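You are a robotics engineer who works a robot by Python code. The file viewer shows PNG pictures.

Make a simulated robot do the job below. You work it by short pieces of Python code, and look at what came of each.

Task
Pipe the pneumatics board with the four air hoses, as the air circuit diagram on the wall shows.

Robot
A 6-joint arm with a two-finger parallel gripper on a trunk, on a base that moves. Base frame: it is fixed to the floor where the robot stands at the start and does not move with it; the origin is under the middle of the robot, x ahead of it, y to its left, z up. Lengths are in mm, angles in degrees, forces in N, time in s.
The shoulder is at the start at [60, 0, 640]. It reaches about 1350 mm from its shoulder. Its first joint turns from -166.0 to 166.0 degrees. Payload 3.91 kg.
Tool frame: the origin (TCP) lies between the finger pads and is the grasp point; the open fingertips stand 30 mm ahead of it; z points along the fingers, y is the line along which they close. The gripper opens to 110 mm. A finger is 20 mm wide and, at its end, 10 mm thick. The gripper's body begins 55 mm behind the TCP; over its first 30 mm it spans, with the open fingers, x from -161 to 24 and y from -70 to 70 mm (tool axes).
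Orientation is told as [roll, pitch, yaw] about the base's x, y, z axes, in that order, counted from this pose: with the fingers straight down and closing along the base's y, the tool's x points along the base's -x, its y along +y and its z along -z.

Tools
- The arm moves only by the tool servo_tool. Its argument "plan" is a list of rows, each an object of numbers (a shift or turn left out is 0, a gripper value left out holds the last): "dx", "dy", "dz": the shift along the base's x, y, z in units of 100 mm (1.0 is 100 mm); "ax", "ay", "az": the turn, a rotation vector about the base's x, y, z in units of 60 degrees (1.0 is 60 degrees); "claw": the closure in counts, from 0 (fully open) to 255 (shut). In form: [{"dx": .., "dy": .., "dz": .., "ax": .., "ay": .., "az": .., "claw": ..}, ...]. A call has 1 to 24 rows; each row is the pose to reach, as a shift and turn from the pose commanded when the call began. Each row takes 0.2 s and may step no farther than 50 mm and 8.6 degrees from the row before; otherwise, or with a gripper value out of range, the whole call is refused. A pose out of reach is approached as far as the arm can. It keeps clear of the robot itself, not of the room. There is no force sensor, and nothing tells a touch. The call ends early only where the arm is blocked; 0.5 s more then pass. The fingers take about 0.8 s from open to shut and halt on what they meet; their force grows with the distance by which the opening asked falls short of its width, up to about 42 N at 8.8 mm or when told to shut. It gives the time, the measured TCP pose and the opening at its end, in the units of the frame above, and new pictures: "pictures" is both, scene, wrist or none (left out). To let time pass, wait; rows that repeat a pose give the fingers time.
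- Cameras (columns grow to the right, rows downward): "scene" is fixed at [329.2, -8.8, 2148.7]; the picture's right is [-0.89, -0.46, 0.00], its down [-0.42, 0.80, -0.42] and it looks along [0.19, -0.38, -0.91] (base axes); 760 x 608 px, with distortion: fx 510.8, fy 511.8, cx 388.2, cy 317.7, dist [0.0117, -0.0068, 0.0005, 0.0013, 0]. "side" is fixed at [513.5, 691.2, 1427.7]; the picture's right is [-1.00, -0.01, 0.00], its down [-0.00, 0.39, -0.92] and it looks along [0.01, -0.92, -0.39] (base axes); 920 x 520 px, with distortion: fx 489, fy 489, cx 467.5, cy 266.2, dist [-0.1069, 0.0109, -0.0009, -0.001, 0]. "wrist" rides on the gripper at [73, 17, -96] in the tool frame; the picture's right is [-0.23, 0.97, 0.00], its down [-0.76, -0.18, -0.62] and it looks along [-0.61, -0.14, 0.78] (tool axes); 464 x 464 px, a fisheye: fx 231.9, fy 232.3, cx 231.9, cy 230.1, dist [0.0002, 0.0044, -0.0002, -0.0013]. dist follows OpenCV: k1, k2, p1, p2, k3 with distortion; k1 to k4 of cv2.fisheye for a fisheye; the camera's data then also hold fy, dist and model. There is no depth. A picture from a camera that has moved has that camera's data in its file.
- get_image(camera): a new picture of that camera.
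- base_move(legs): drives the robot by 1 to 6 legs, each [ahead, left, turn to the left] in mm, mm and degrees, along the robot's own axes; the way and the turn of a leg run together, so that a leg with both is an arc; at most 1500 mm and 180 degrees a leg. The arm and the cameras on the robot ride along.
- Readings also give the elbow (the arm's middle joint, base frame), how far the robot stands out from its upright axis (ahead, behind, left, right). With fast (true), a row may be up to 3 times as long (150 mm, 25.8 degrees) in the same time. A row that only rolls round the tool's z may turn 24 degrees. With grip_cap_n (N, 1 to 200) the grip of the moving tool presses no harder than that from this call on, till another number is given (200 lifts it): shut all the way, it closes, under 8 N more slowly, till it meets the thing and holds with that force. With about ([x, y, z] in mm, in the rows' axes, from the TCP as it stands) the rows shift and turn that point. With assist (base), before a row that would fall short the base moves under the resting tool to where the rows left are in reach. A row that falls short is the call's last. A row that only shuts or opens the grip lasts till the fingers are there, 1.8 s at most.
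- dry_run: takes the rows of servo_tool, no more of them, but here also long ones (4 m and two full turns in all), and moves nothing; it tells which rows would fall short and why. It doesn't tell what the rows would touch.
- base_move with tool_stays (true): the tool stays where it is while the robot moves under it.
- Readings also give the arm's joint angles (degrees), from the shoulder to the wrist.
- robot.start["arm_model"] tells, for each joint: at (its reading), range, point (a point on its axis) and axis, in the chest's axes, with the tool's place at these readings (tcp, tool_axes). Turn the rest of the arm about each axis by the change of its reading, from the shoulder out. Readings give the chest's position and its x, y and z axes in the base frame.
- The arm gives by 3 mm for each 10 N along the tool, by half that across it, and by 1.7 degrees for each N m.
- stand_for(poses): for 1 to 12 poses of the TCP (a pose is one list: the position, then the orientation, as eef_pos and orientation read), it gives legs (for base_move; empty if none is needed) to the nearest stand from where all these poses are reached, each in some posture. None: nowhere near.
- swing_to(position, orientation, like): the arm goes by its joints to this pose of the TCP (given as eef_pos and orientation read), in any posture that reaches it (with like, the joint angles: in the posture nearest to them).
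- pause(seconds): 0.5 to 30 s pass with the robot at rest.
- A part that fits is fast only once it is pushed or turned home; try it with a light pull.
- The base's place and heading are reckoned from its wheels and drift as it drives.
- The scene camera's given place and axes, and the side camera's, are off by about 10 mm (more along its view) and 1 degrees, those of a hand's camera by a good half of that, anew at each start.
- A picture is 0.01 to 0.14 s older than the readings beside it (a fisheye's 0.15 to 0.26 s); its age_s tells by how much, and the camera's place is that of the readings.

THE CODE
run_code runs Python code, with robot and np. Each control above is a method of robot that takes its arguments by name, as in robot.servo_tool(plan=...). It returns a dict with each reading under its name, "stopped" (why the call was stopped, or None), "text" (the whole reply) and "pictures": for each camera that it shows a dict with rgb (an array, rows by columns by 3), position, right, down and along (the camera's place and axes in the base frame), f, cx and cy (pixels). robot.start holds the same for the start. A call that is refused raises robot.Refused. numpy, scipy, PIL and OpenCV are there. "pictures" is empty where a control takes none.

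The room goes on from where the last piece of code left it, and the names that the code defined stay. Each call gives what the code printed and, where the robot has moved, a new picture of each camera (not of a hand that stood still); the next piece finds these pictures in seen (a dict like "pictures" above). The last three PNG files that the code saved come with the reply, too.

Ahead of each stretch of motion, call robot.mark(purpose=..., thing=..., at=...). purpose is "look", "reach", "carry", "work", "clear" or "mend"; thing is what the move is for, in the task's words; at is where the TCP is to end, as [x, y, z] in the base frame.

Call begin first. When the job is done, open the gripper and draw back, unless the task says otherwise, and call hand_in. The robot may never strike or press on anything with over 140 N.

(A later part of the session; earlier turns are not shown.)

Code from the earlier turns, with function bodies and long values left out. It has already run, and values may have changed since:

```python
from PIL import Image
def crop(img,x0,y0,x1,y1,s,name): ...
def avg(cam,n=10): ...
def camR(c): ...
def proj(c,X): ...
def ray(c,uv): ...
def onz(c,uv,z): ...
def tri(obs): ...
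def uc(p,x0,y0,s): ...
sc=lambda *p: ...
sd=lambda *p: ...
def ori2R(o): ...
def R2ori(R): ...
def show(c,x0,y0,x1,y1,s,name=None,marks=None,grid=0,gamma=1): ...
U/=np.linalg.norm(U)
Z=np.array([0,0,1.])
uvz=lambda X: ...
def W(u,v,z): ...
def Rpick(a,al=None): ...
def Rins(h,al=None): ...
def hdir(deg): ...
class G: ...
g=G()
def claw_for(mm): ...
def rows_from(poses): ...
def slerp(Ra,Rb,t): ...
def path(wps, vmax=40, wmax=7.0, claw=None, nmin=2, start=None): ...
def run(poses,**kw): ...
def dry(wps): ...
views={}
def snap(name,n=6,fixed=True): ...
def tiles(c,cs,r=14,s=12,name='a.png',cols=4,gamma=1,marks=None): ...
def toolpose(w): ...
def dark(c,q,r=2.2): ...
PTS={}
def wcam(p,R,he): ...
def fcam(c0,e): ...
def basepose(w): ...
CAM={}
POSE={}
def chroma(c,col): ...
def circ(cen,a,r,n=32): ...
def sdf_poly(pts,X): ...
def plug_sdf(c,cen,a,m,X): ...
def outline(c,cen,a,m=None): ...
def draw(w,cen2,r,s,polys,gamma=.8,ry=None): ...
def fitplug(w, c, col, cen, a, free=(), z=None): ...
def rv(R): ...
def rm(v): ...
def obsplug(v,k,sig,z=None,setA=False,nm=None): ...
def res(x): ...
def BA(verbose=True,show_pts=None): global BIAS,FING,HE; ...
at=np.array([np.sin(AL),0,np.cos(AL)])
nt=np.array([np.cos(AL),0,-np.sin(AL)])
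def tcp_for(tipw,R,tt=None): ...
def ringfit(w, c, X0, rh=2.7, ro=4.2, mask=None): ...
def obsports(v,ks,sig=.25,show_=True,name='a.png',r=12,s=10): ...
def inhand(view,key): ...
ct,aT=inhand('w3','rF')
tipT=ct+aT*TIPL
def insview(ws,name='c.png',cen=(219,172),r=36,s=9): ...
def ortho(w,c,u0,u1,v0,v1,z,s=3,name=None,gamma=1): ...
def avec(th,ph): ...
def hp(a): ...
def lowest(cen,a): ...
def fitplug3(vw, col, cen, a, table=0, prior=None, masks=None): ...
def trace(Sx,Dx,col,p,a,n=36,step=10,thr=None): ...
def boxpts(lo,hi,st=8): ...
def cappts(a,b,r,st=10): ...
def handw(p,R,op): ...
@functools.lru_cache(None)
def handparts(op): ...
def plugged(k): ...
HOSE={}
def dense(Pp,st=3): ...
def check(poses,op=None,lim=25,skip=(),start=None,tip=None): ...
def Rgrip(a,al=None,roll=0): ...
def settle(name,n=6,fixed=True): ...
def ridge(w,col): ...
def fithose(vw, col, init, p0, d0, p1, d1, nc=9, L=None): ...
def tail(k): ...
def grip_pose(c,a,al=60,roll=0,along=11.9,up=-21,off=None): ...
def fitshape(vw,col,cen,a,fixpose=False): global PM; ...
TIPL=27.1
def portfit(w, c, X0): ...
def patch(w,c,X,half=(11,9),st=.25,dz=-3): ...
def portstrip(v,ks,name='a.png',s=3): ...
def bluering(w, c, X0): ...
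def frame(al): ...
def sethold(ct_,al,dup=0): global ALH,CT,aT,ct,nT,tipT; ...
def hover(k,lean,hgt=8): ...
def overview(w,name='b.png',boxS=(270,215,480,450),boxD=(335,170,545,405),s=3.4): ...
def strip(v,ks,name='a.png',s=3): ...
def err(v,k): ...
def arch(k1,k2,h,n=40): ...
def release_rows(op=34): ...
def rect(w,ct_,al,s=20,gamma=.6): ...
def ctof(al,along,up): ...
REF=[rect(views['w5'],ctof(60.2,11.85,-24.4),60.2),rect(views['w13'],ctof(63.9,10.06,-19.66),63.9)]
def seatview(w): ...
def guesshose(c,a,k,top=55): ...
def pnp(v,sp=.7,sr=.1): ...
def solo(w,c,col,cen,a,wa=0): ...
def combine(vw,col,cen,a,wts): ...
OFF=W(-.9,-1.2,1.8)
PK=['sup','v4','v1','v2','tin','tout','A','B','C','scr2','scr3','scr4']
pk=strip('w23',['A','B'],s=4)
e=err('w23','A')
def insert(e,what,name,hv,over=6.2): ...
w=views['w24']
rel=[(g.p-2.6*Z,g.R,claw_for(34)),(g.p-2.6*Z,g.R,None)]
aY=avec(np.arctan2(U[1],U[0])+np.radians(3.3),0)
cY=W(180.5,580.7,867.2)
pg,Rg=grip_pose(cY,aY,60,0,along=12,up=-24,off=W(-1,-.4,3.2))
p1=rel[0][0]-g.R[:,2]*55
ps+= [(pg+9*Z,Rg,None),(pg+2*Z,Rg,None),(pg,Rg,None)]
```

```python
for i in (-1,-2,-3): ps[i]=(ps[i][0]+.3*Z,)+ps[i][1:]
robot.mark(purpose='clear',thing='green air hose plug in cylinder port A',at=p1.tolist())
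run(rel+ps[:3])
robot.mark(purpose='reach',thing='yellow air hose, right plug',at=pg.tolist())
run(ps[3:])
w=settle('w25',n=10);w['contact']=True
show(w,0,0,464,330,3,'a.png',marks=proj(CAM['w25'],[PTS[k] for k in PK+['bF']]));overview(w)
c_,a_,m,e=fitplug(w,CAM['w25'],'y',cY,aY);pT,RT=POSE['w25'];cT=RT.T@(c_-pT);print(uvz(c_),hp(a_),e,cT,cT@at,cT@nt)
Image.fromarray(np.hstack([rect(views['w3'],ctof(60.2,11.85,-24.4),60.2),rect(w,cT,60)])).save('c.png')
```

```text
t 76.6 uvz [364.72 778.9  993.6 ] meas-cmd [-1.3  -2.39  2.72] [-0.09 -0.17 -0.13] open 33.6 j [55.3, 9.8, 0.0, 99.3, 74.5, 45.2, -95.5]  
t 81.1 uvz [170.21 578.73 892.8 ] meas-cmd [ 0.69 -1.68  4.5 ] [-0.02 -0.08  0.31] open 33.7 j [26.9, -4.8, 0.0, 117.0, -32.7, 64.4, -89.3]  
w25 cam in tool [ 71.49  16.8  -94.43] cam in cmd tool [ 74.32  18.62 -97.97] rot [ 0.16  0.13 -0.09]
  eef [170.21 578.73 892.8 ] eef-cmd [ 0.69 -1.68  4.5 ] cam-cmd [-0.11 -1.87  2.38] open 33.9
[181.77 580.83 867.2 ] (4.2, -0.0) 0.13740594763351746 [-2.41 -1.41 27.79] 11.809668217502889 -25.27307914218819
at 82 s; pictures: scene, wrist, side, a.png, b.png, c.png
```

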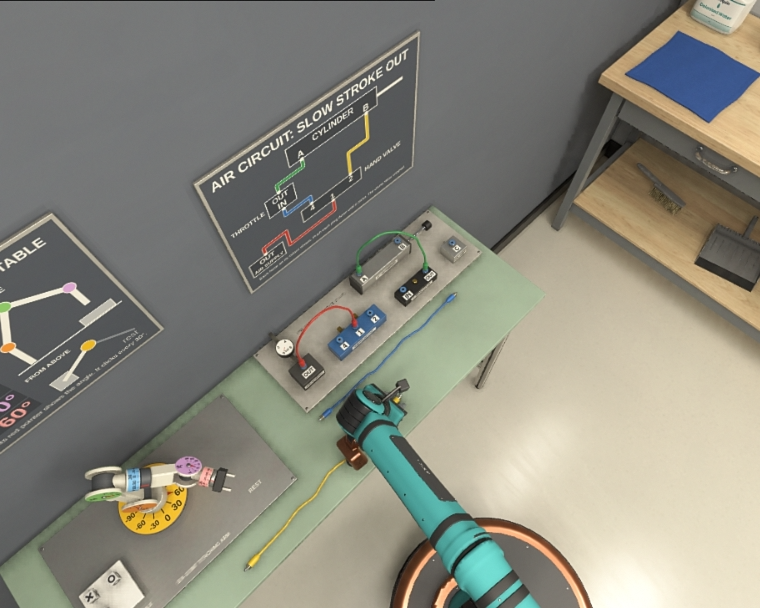

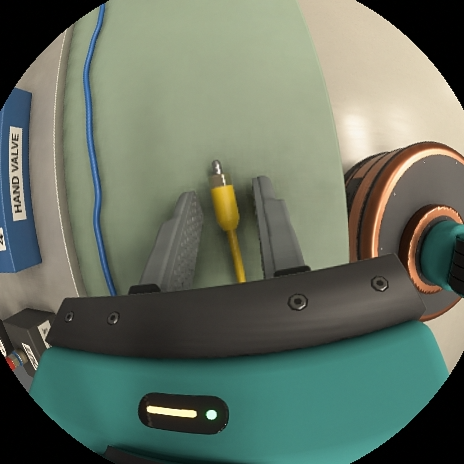

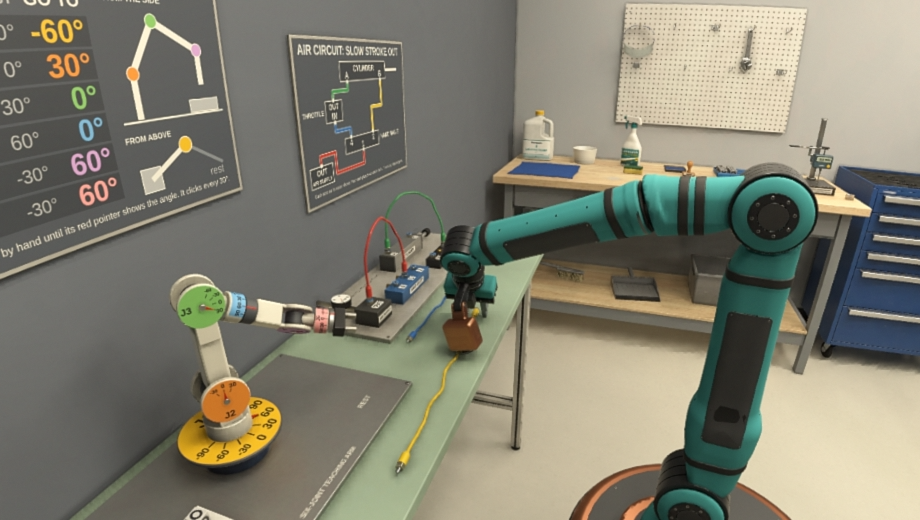

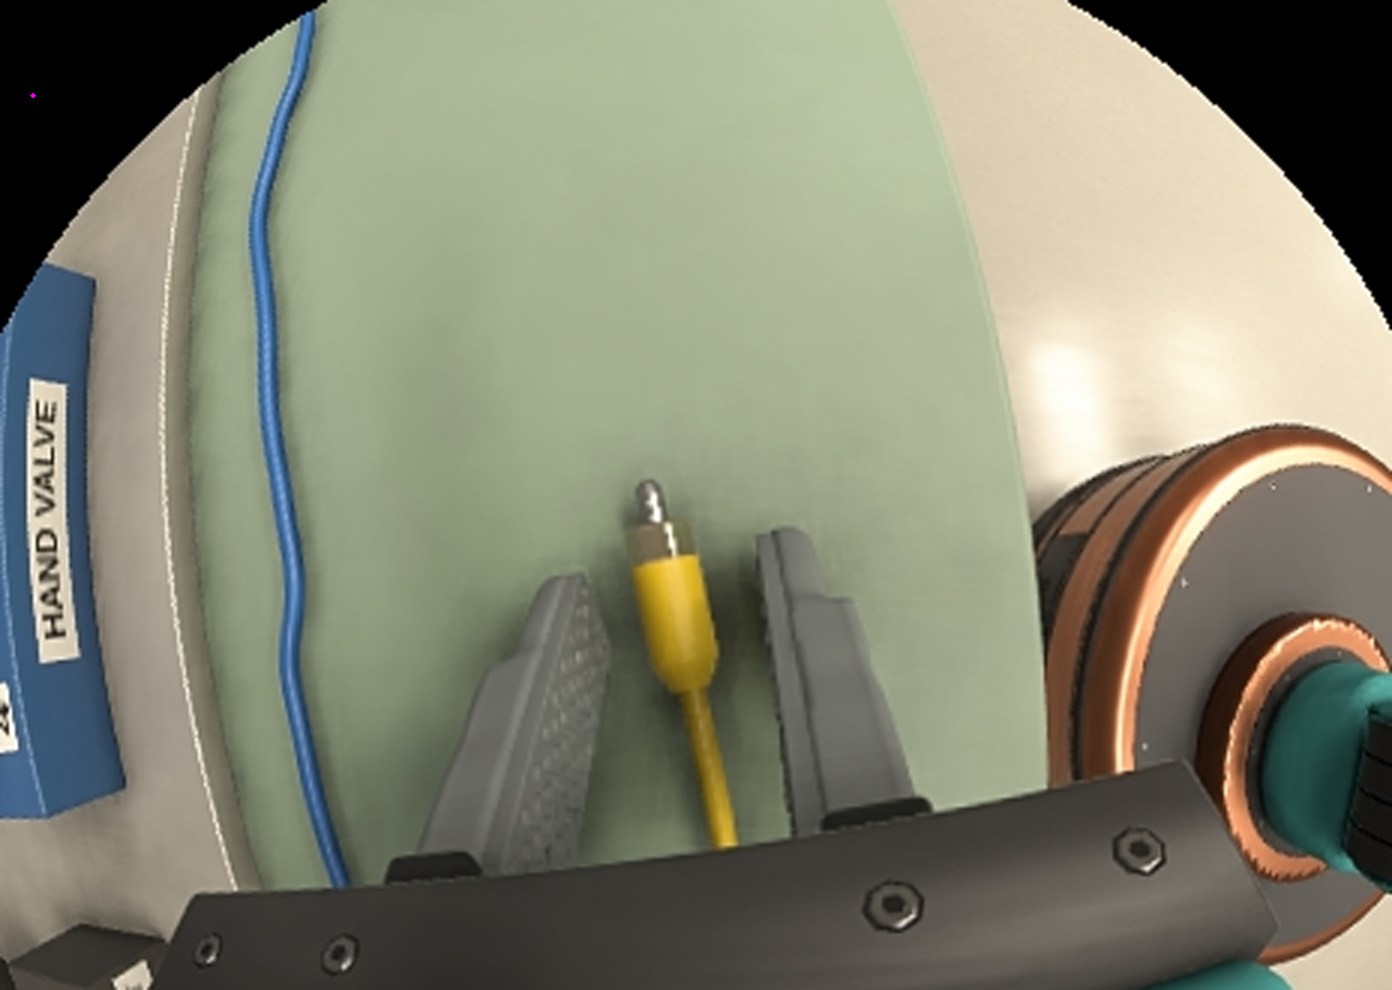

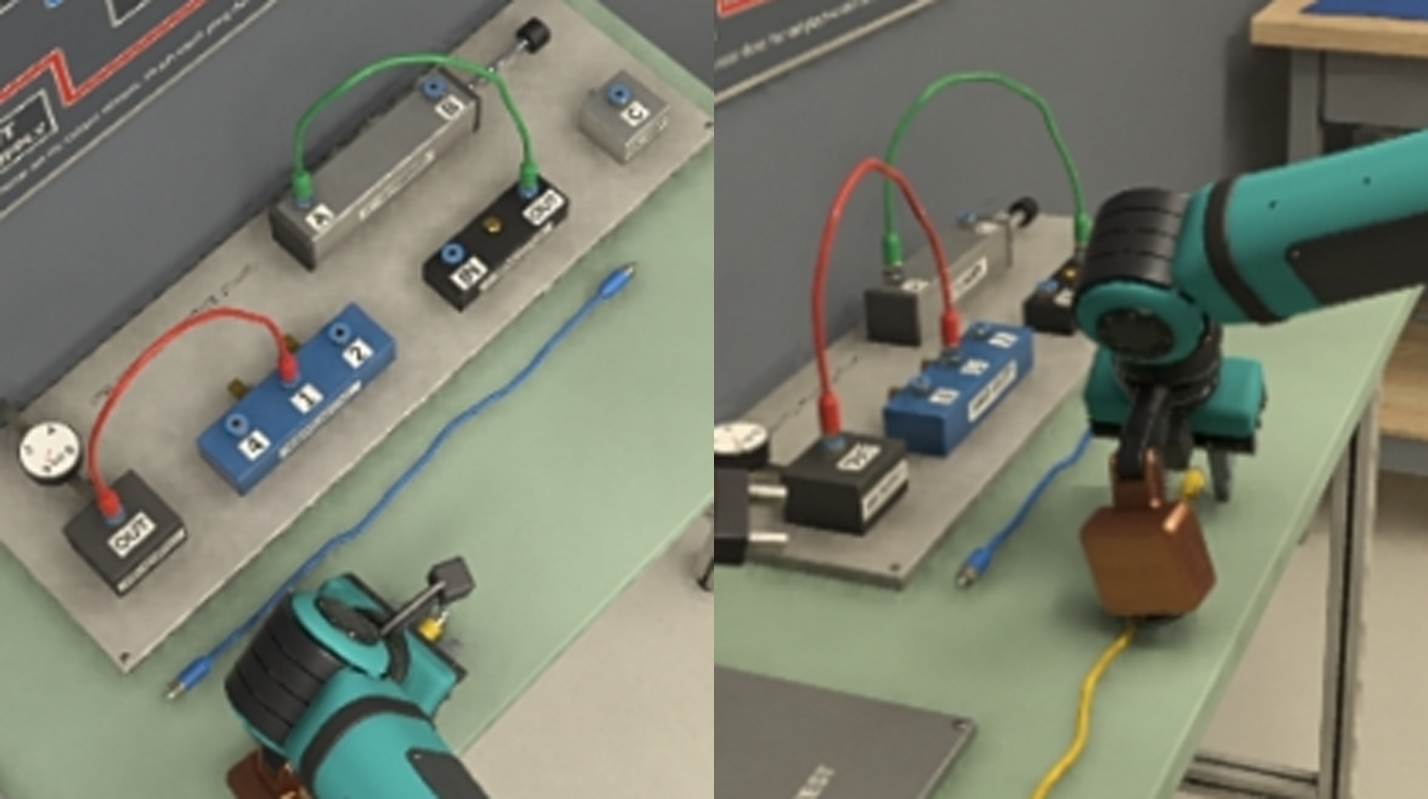

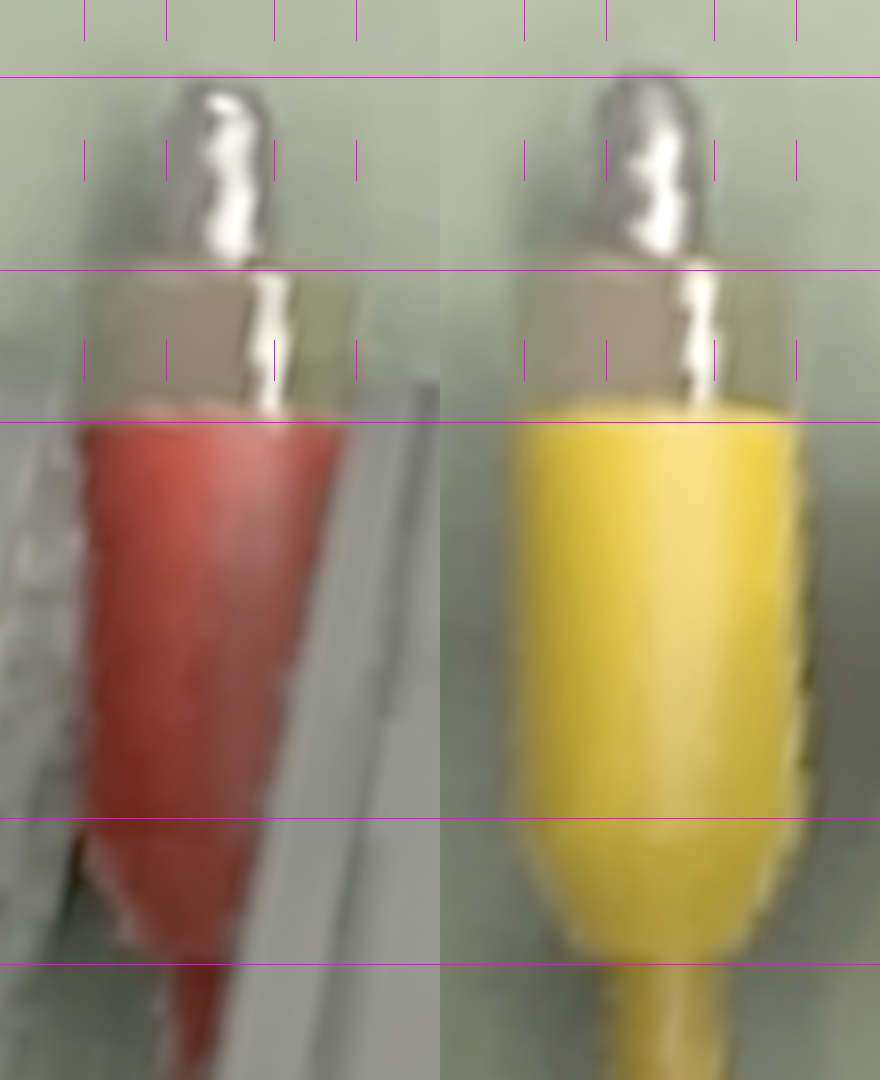

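```python
w=views['w25'];HOSE['green']=fithose([(w['S'],CAM['S']),(w['D'],CAM['D'])],'g',arch('A','tout',135),tail('A'),Z,tail('tout'),Z,L=355)
sethold(ctof(60,12.1,-24.6),60.0);OFF=W(-.7,-.8,2.8)
ph,Ri=hover('v2',12);Ra=g.R.copy();HOSE.pop('yellow',None)
ps=path([(g.p+W(16,2,42),slerp(Ra,Ri,.06)),(W(275,595,985),slerp(Ra,Ri,.6)),(W(312,665,995),slerp(Ra,Ri,.93)),(ph+W(4,-30,24),Ri),(ph,Ri)]);check(ps,op=13,tip=tipT)
run([(g.p,g.R,255)])
robot.mark(purpose='carry',thing='yellow air hose to hand valve port 2',at=ph.tolist())
if 10<g.last['opening']<15:
    run(ps)
    w=settle('w26',n=12)
    show(w,0,0,464,330,3,'a.png',marks=proj(CAM['w26'],[PTS[k] for k in PK]));overview(w,boxS=(260,235,480,490),boxD=(330,170,530,425),s=3.2)
    Image.fromarray(np.hstack(REF+[rect(w,ct,ALH)])).save('c.png')
```

```text
g length 359.0 top [ 419.45  862.12 1080.92]
hold: along 12.1 up -24.6 alpha 60.0
rows 20 near: [((6.5, 0), ('finger', 'table')), ((8.6, 19), ('tip', 'p_v2')), ((12.6, 0), ('tip', 'table')), ((18.0, 19), ('tip', 'valve')), ((24.1, 19), ('finger', 'p_v2'))]
t 82.4 uvz [168.96 579.38 891.2 ] meas-cmd [-0.56 -1.03  2.9 ] [-0.02 -0.08  0.31] open 12.1 j [26.8, -4.8, 0.0, 117.0, -32.7, 64.4, -89.2]  
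t 87.0 uvz [300.24 766.59 963.5 ] meas-cmd [-0.76 -0.68  1.83] [-0.36 -0.07  0.05] open 12.1 j [51.1, 6.4, 0.0, 104.9, 68.8, 41.5, -89.8]  
w26 cam in tool [ 73.23  16.38 -96.5 ] cam in cmd tool [ 72.47  17.16 -97.19] rot [-0.04  0.08 -0.04]
  eef [300.06 766.85 963.  ] eef-cmd [-0.95 -0.42  1.33] cam-cmd [-0.29 -0.87  1.62] open 12.1
at 90 s; pictures: scene, wrist, side, a.png, b.png, c.png
```

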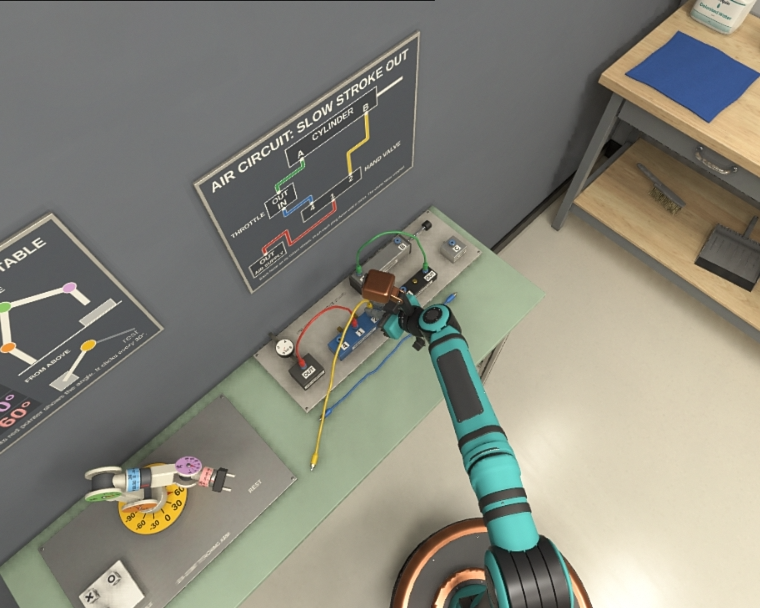

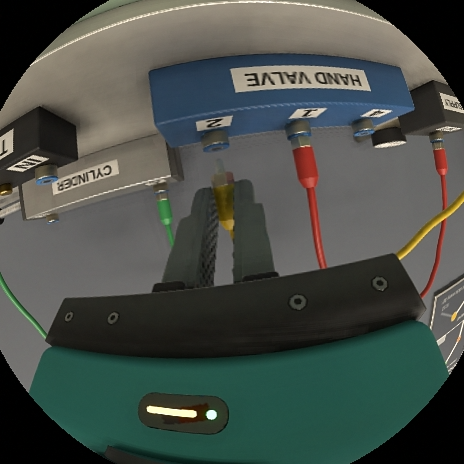

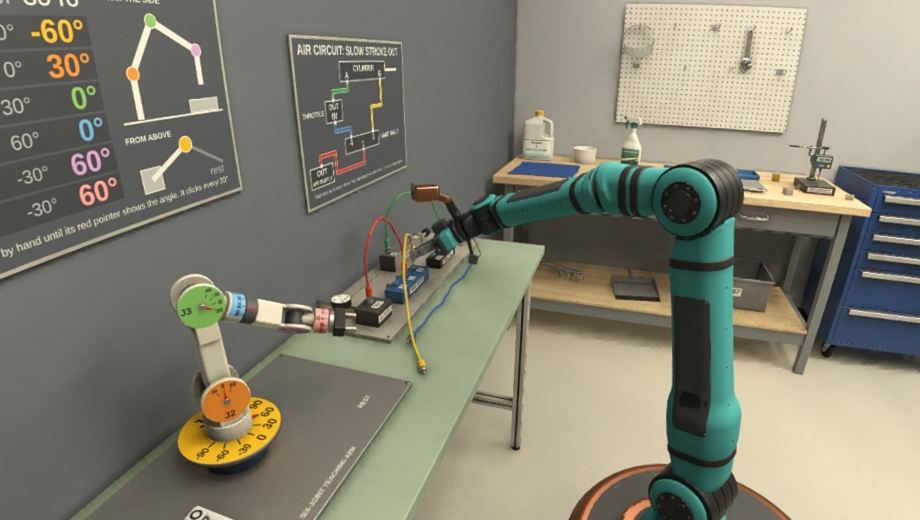

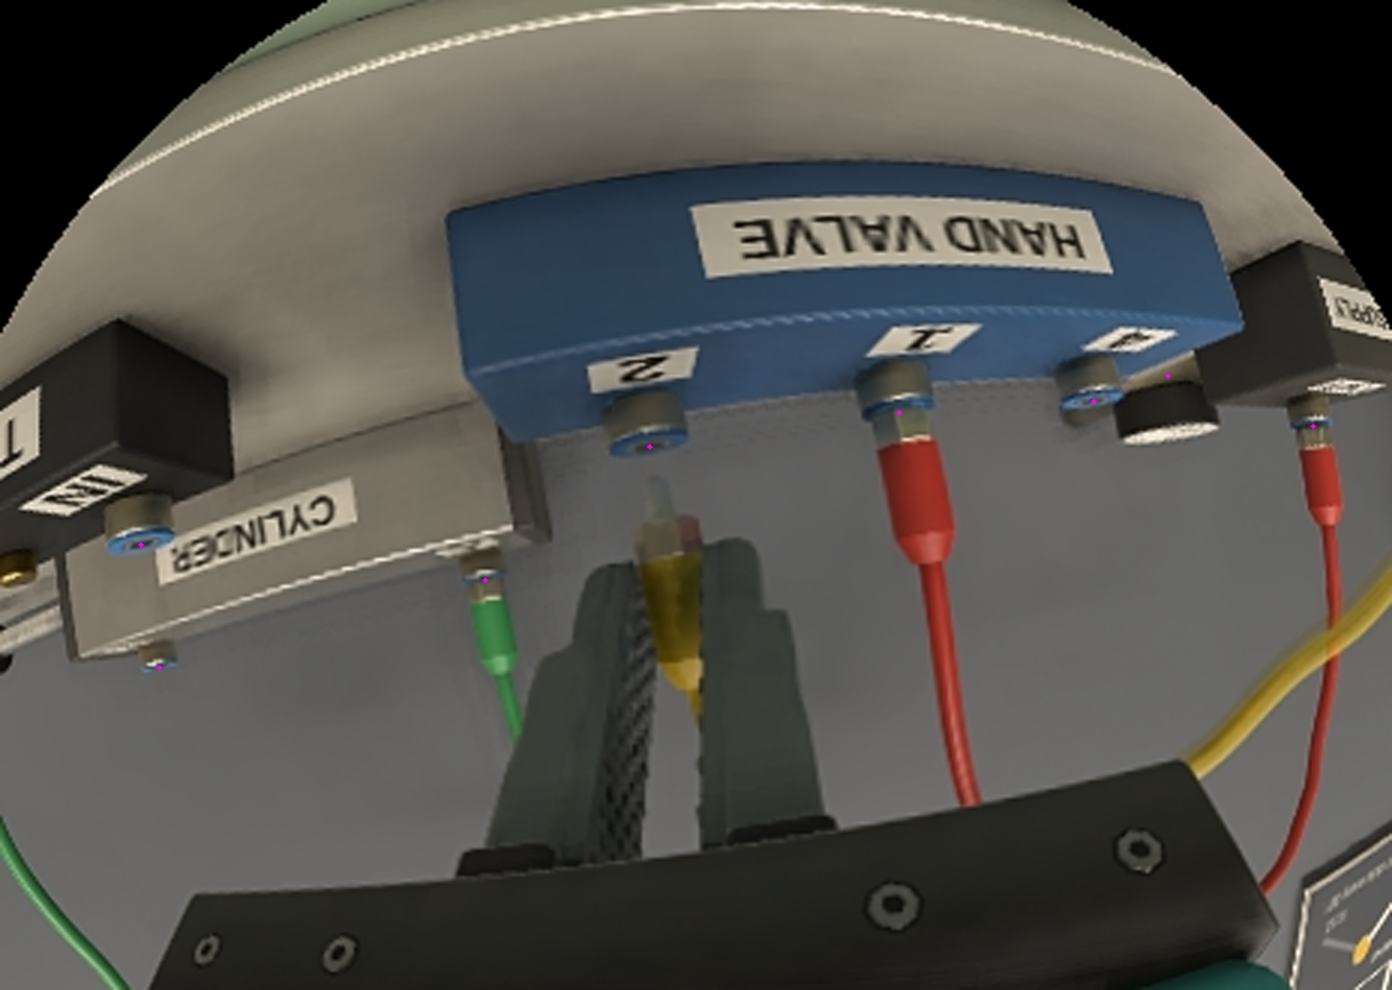

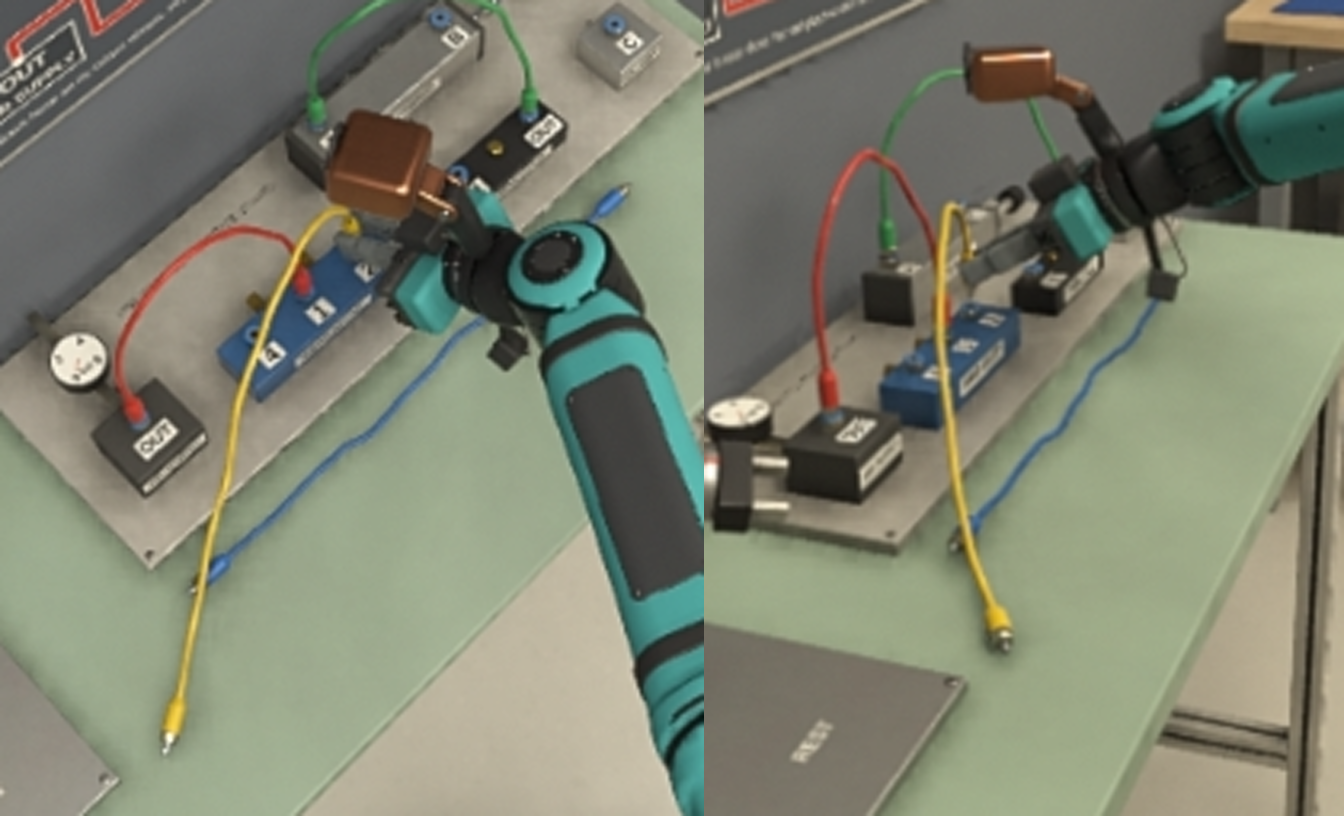

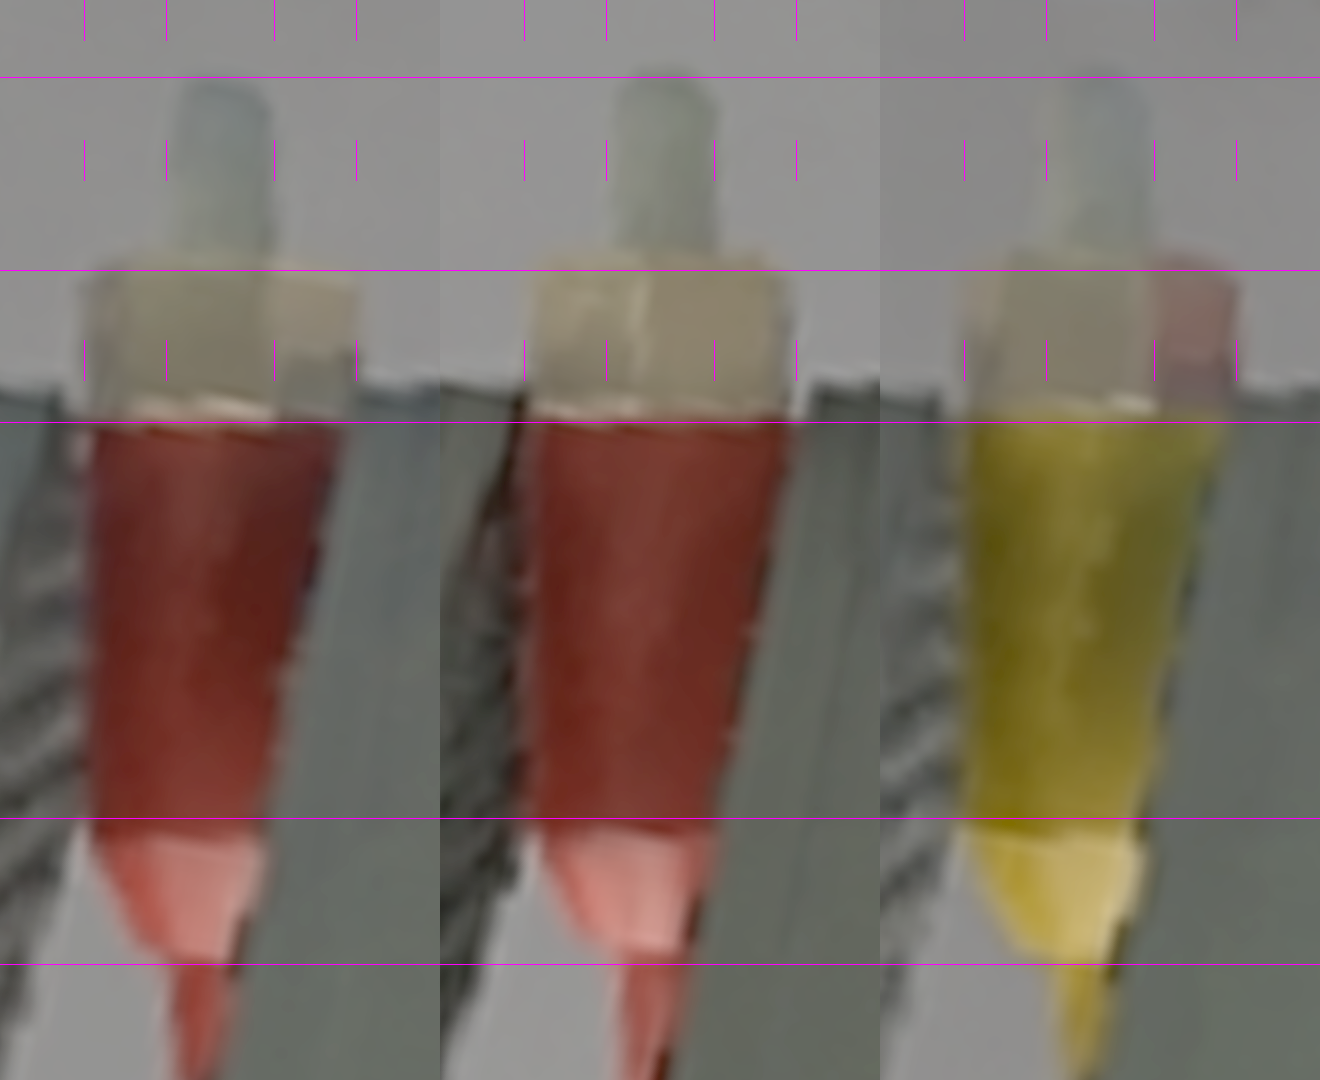

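```python
pk=strip('w26',['tin','v2','v4','B','sup'],s=2.5)
```

```text
at 90 s; pictures: a.png
```

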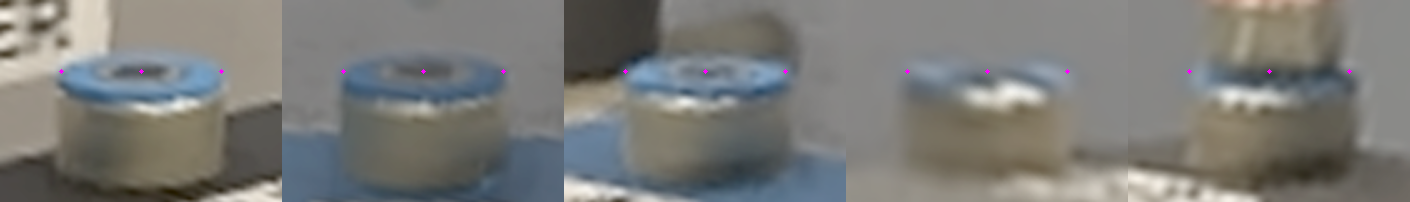

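```python
pk('tin',139,72);pk('v2',423,71);pk('v4',708,71);pk('B',986,72,.4);pk('sup',1272,70,.5)
pnp('w26');sethold(ctof(60,12.3,-24.4),60.0);e=err('w26','v2')
if np.hypot(e[0],e[1])<2: insert(e,'yellow air hose plug into hand valve port 2','w27','w26')
S2=avg('scene',8);D2=avg('side',8)
Image.fromarray(np.hstack([show(S2,292,435,337,485,14),show(D2,398,340,443,390,14)])).save('a.png')
```

```text
tin -0.2 -0.1
v2 0.0 -0.0
v4 0.3 -0.0
B -0.1 -0.1
sup 0.3 0.1
pnp [-0.01 -0.33  0.09] [-0.02  0.01  0.02] [-0.    0.03 -0.04 -0.01  0.07 -0.01  0.02 -0.03 -0.06 -0.07]
hold: along 12.3 up -24.4 alpha 60.0
tip-port uvz [ 0.12 -0.09  6.52] in hand: depth -0.11 side -0.15 axis [ 0.01  0.   -1.  ] true-cmd [-0.86 -0.82  1.47] port px res [-0.04 -0.01]
t 91.1 uvz [299.73 766.22 954.7 ] meas-cmd [-1.15 -1.14  4.05] [-0.32 -0.27  0.14] open 12.1 j [51.1, 6.7, 0.0, 105.5, 70.0, 41.4, -91.3]  
t 92.2 uvz [300.04 765.9  945.8 ] meas-cmd [-0.84 -1.47  6.45] [-0.42 -0.87  0.15] open 12.1 j [51.2, 7.0, 0.0, 106.3, 72.0, 41.2, -93.5]  
press lag 4.9812843869219705
t 93.0 uvz [300.27 766.5  946.3 ] meas-cmd [-0.61 -0.87 -2.55] [0.13 0.29 0.33] open 12.1 j [51.2, 7.0, 0.0, 105.8, 69.8, 41.5, -91.3]  
w27 cam in tool [ 74.24  17.41 -95.85] cam in cmd tool [ 74.83  16.87 -95.71] rot [-0.29 -0.   -0.06]
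  eef [300.32 767.35 947.4 ] eef-cmd [-0.56 -0.02 -1.45] cam-cmd [-0.48 -0.58 -2.51] open 12.1
pull lag -2.9187156130780068
at 93 s; pictures: scene, wrist, side, c.png, a.png
```

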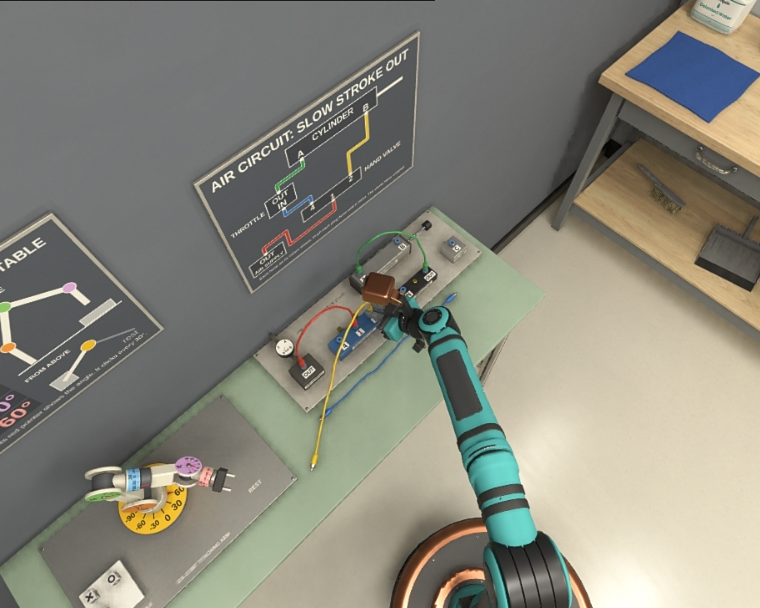

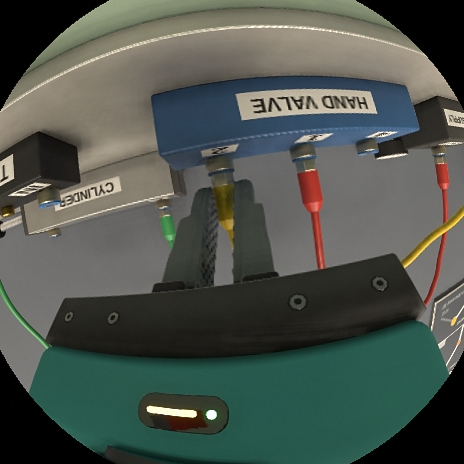

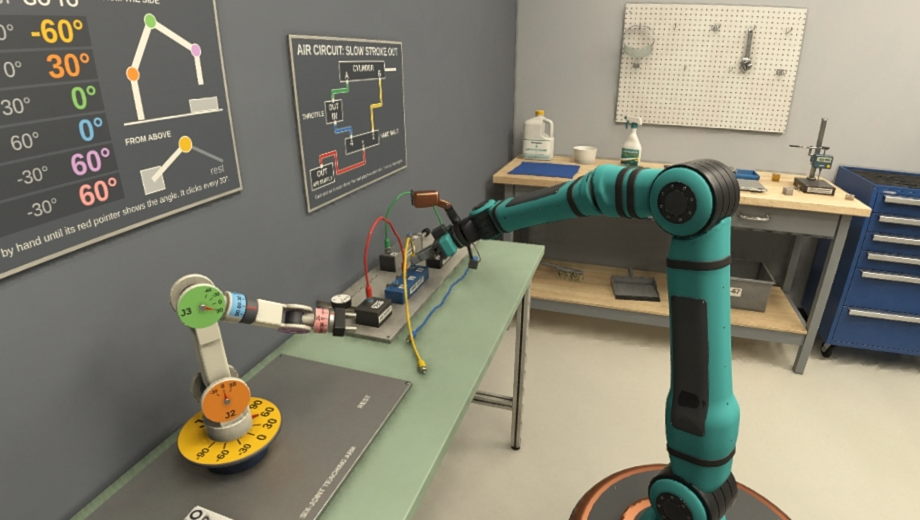

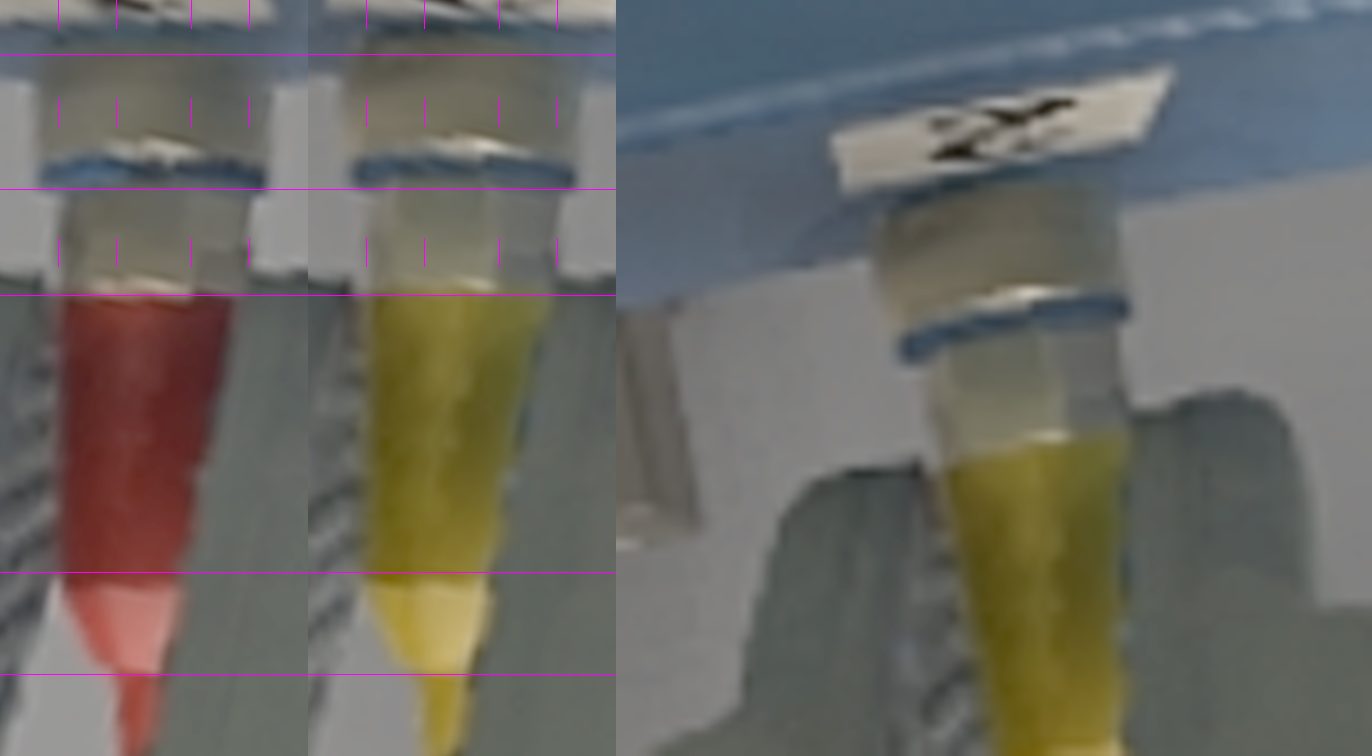

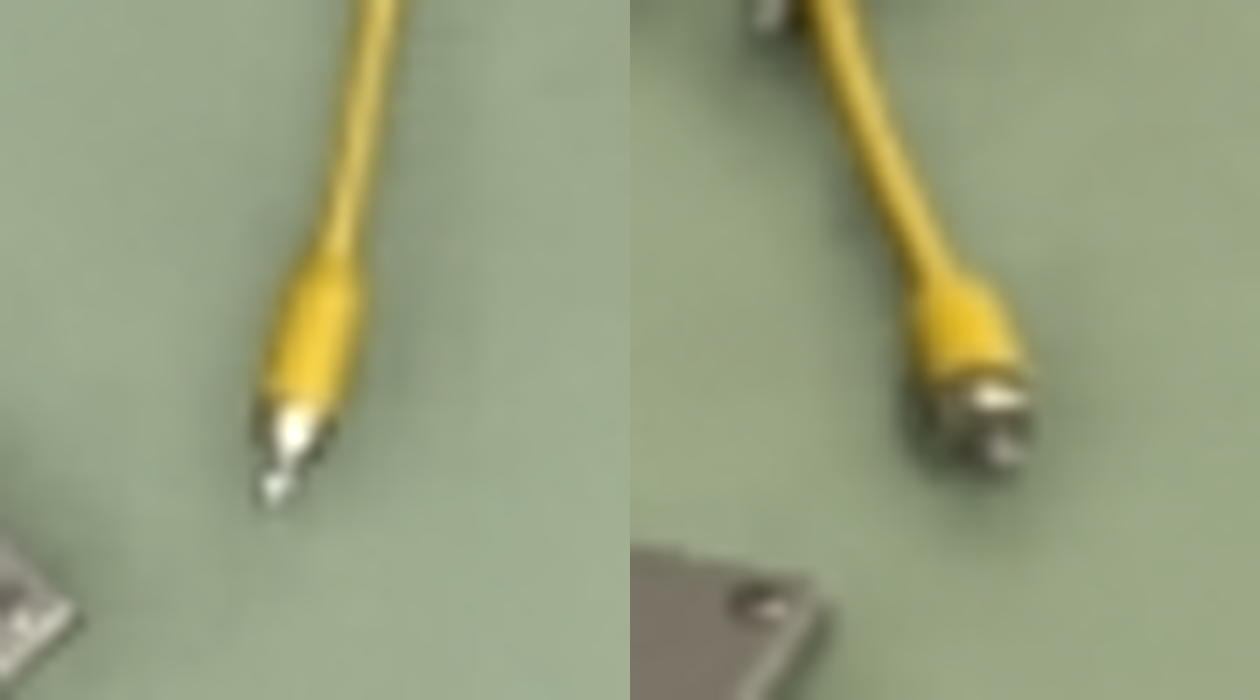

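```python
plugged('v2')
tp,_=tri([(CAM['S'],uc((270,508),292,435,14)),(CAM['D'],uc((1008-630,462),398,340,14))]);tl,_=tri([(CAM['S'],uc((337,255),292,435,14)),(CAM['D'],uc((940-630,285),398,340,14))])
a=(tp-tl)/np.linalg.norm(tp-tl);print(uvz(tp),uvz(tl),hp(a),np.linalg.norm(tp-tl))
cN,aN=fitplug3([(S2,CAM['S'],1),(D2,CAM['D'],1)],'y',tp-a*TIPL,a,table=.5)
t=tail('v2');b=cN-aN*17;d=t-b;d[2]=0;L=np.linalg.norm(d);d/=L
init=np.array([b,b+d*80+Z*12,b+d*170+Z*45,b+d*260+Z*100,b+d*(L-60)+Z*135,t-d*20+Z*40,t+Z*15,t])
HOSE['yellow']=fithose([(S2,CAM['S']),(D2,CAM['D']),(views['w27'],CAM['w27'])],'y',init,b,-aN,t,Z,nc=11,L=462)
X=HOSE['yellow'][::3]
Image.fromarray(np.hstack([show(S2,290,285,400,485,4,marks=proj(CAM['S'],X)),show(D2,360,190,470,390,4,marks=proj(CAM['D'],X))])).save('a.png')
for p in dense(HOSE['yellow'],30): print(uvz(p),end=' ')
print()
for al in (60,64,68,72):
    pg,Rg=grip_pose(cN,aN,al,0,along=11,up=-24,off=W(-1.5,-.8,2.8));print(al);check([(pg,Rg)],op=34,start=(pg+Rg@nt*20,Rg),lim=16)
hy=HOSE.pop('yellow')
for al in (60,64,68):
  for lean in (30,40,50,60):
    R_=Rins(hdir(lean),np.radians(al));p_=PTS['B']-R_@ctof(al,11+17.5,-24)-OFF;print(al,lean,end=' ');check([(p_,R_)],op=30,start=(p_+20*Z,R_),skip=['p_B','cyl'])
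HOSE['yellow']=hy
```

```text
[-86.11 602.46 865.95] [-49.73 627.1  867.05] (-145.9, 1.4) 43.950441946052166
plug [-61.67 619.62 869.  ] heading,pitch (-145.9, -17.9) lowest 859.6 rms 0.125
y length 444.0 top [197.58 765.35 992.07]
[-48.28 628.7  863.77] [-24.61 646.64 864.35] [ -1.6  664.57 871.33] [ 22.01 680.82 880.13] [ 46.4  694.76 890.65] [ 71.57 707.63 900.69] [ 96.62 720.48 911.03] [120.06 735.53 922.12] [140.82 747.79 939.35] [154.71 749.86 965.73] [173.84 754.88 987.3 ] [200.63 766.77 991.91] [227.52 779.45 988.04] [254.77 790.22 982.01] [281.8  791.88 969.6 ] 
60
rows 1 near: [((-29.4, 0), ('orange', 'table')), ((-17.5, 0), ('orange', 'supply')), ((-3.7, 0), ('orange', 'board')), ((0.4, 0), ('orange', 'yellow')), ((0.6, 0), ('finger', 'table')), ((7.9, 0), ('orange', 'blue')), ((15.4, 0), ('finger', 'yellow'))]
64
rows 1 near: [((-23.2, 0), ('orange', 'table')), ((-15.5, 0), ('orange', 'supply')), ((-3.9, 0), ('orange', 'board')), ((-0.6, 0), ('orange', 'yellow')), ((-0.4, 0), ('finger', 'table')), ((7.4, 0), ('orange', 'blue')), ((15.0, 0), ('finger', 'yellow'))]
68
rows 1 near: [((-13.8, 0), ('orange', 'supply')), ((-11.2, 0), ('orange', 'table')), ((-3.9, 0), ('orange', 'board')), ((-1.3, 0), ('finger', 'table')), ((-1.0, 0), ('orange', 'yellow')), ((7.3, 0), ('orange', 'blue')), ((14.7, 0), ('finger', 'yellow'))]
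72
rows 1 near: [((-12.6, 0), ('orange', 'supply')), ((-4.0, 0), ('orange', 'board')), ((-2.0, 0), ('finger', 'table')), ((-1.2, 0), ('orange', 'yellow')), ((0.9, 0), ('orange', 'table')), ((7.3, 0), ('orange', 'blue')), ((14.4, 0), ('finger', 'yellow'))]
60 30 rows 1 near: [((-2.3, 0), ('body', 'green')), ((18.4, 0), ('body', 'plug_tout')), ((20.9, 0), ('cam', 'clamp'))]
60 40 rows 1 near: [((9.6, 0), ('body', 'green')), ((14.7, 0), ('cam', 'p_C')), ((17.4, 0), ('cam', 'clamp')), ((20.4, 0), ('body', 'plug_tout')), ((23.5, 0), ('finger', 'wall'))]
60 50 rows 1 near: [((8.0, 0), ('cam', 'p_C')), ((17.4, 0), ('cam', 'clamp')), ((21.2, 0), ('finger', 'wall')), ((21.4, 0), ('body', 'green'))]
60 60 rows 1 near: [((9.4, 0), ('cam', 'p_C')), ((17.4, 0), ('cam', 'clamp')), ((19.7, 0), ('finger', 'wall')), ((24.5, 0), ('body', 'wall'))]
64 30 rows 1 near: [((-1.9, 0), ('body', 'green')), ((14.2, 0), ('cam', 'clamp')), ((14.4, 0), ('body', 'plug_tout'))]
64 40 rows 1 near: [((7.5, 0), ('cam', 'clamp')), ((9.8, 0), ('body', 'green')), ((11.3, 0), ('cam', 'p_C')), ((17.0, 0), ('body', 'plug_tout')), ((23.2, 0), ('finger', 'wall'))]
64 50 rows 1 near: [((-1.0, 0), ('cam', 'p_C')), ((7.5, 0), ('cam', 'clamp')), ((21.0, 0), ('finger', 'wall')), ((22.8, 0), ('body', 'green'))]
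64 60 rows 1 near: [((0.1, 0), ('cam', 'p_C')), ((7.5, 0), ('cam', 'clamp')), ((19.5, 0), ('finger', 'wall'))]
68 30 rows 1 near: [((-1.1, 0), ('body', 'green')), ((10.8, 0), ('body', 'plug_tout')), ((13.0, 0), ('cam', 'clamp'))]
68 40 rows 1 near: [((-2.3, 0), ('cam', 'clamp')), ((10.1, 0), ('body', 'green')), ((11.3, 0), ('cam', 'p_C')), ((14.1, 0), ('body', 'plug_tout')), ((23.0, 0), ('finger', 'wall'))]
68 50 rows 1 near: [((-6.5, 0), ('cam', 'p_C')), ((-2.3, 0), ('cam', 'clamp')), ((20.9, 0), ('finger', 'wall')), ((24.2, 0), ('body', 'green'))]
68 60 rows 1 near: [((-4.0, 0), ('cam', 'p_C')), ((-2.3, 0), ('cam', 'clamp')), ((19.4, 0), ('finger', 'wall'))]
at 93 s; pictures: a.png
```

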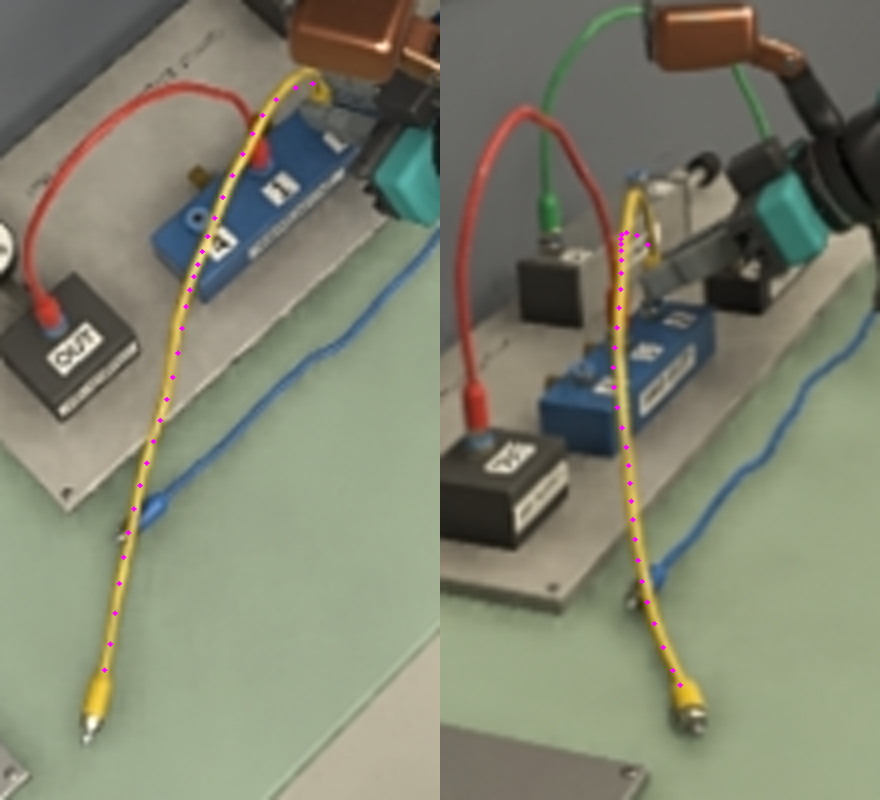

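```python
cN,aN,m,e=fitplug(S2,CAM['S'],'y',W(-63.7,617.6,867.3),avec(np.arctan2(U[1],U[0])+np.radians(-146),0));print(uvz(cN),hp(aN))
pg,Rg=grip_pose(cN,aN,69,0,along=9,up=-24,off=W(-1.5,-.8,2.8))
rel=[(g.p-2.9*Z,g.R,claw_for(34)),(g.p-2.9*Z,g.R,None)]
p1=rel[0][0]-g.R[:,2]*50
mid=(W(55,600,985),slerp(g.R,Rg,.68))
ps=path([(p1,g.R),(W(200,640,1000),slerp(g.R,Rg,.3)),mid],start=rel[0][:2]);check(rel+ps,op=34)
robot.mark(purpose='clear',thing='yellow air hose plug in hand valve port 2',at=p1.tolist())
run(rel+ps[:2])
robot.mark(purpose='reach',thing='yellow air hose, free plug',at=pg.tolist())
run(ps[2:])
w=settle('w28')
show(w,0,0,464,330,3,'a.png',marks=proj(CAM['w28'],[PTS[k] for k in PK+['bN','scr1']]+[cN]+list(HOSE['yellow'][::3])));overview(w,boxS=(260,235,480,490),boxD=(330,170,530,425),s=3.2)
```

```text
[-62.08 618.57 867.3 ] (-144.1, -0.0)
rows 15 near: [((7.4, 2), ('finger', 'plug_v2')), ((11.6, 1), ('finger', 'p_v2')), ((14.1, 2), ('finger', 'yellow')), ((17.8, 1), ('finger', 'valve')), ((20.4, 1), ('finger', 'plug_v1')), ((23.1, 0), ('finger', 'p_v1'))]
t 94.9 uvz [308.32 715.57 977.1 ] meas-cmd [-0.62 -1.95  2.99] [ 0.16 -0.23  0.25] open 34.4 j [54.4, 2.8, 0.0, 107.6, 67.4, 45.1, -89.1]  
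t 97.6 uvz [ 54.16 600.41 989.1 ] meas-cmd [-0.84  0.41  4.1 ] [-0.33 -0.02  0.13] open 34.4 j [28.1, -7.6, 0.0, 106.8, 8.4, 72.6, 21.5]  
w28 cam in tool [ 72.12  16.09 -95.21] cam in cmd tool [ 72.28  17.52 -98.66] rot [-0.07  0.04  0.06]
  eef [ 54.23 600.53 989.  ] eef-cmd [-0.77  0.53  4.  ] cam-cmd [0.36 1.07 3.24] open 34.4
at 98 s; pictures: scene, wrist, side, a.png, b.png
```

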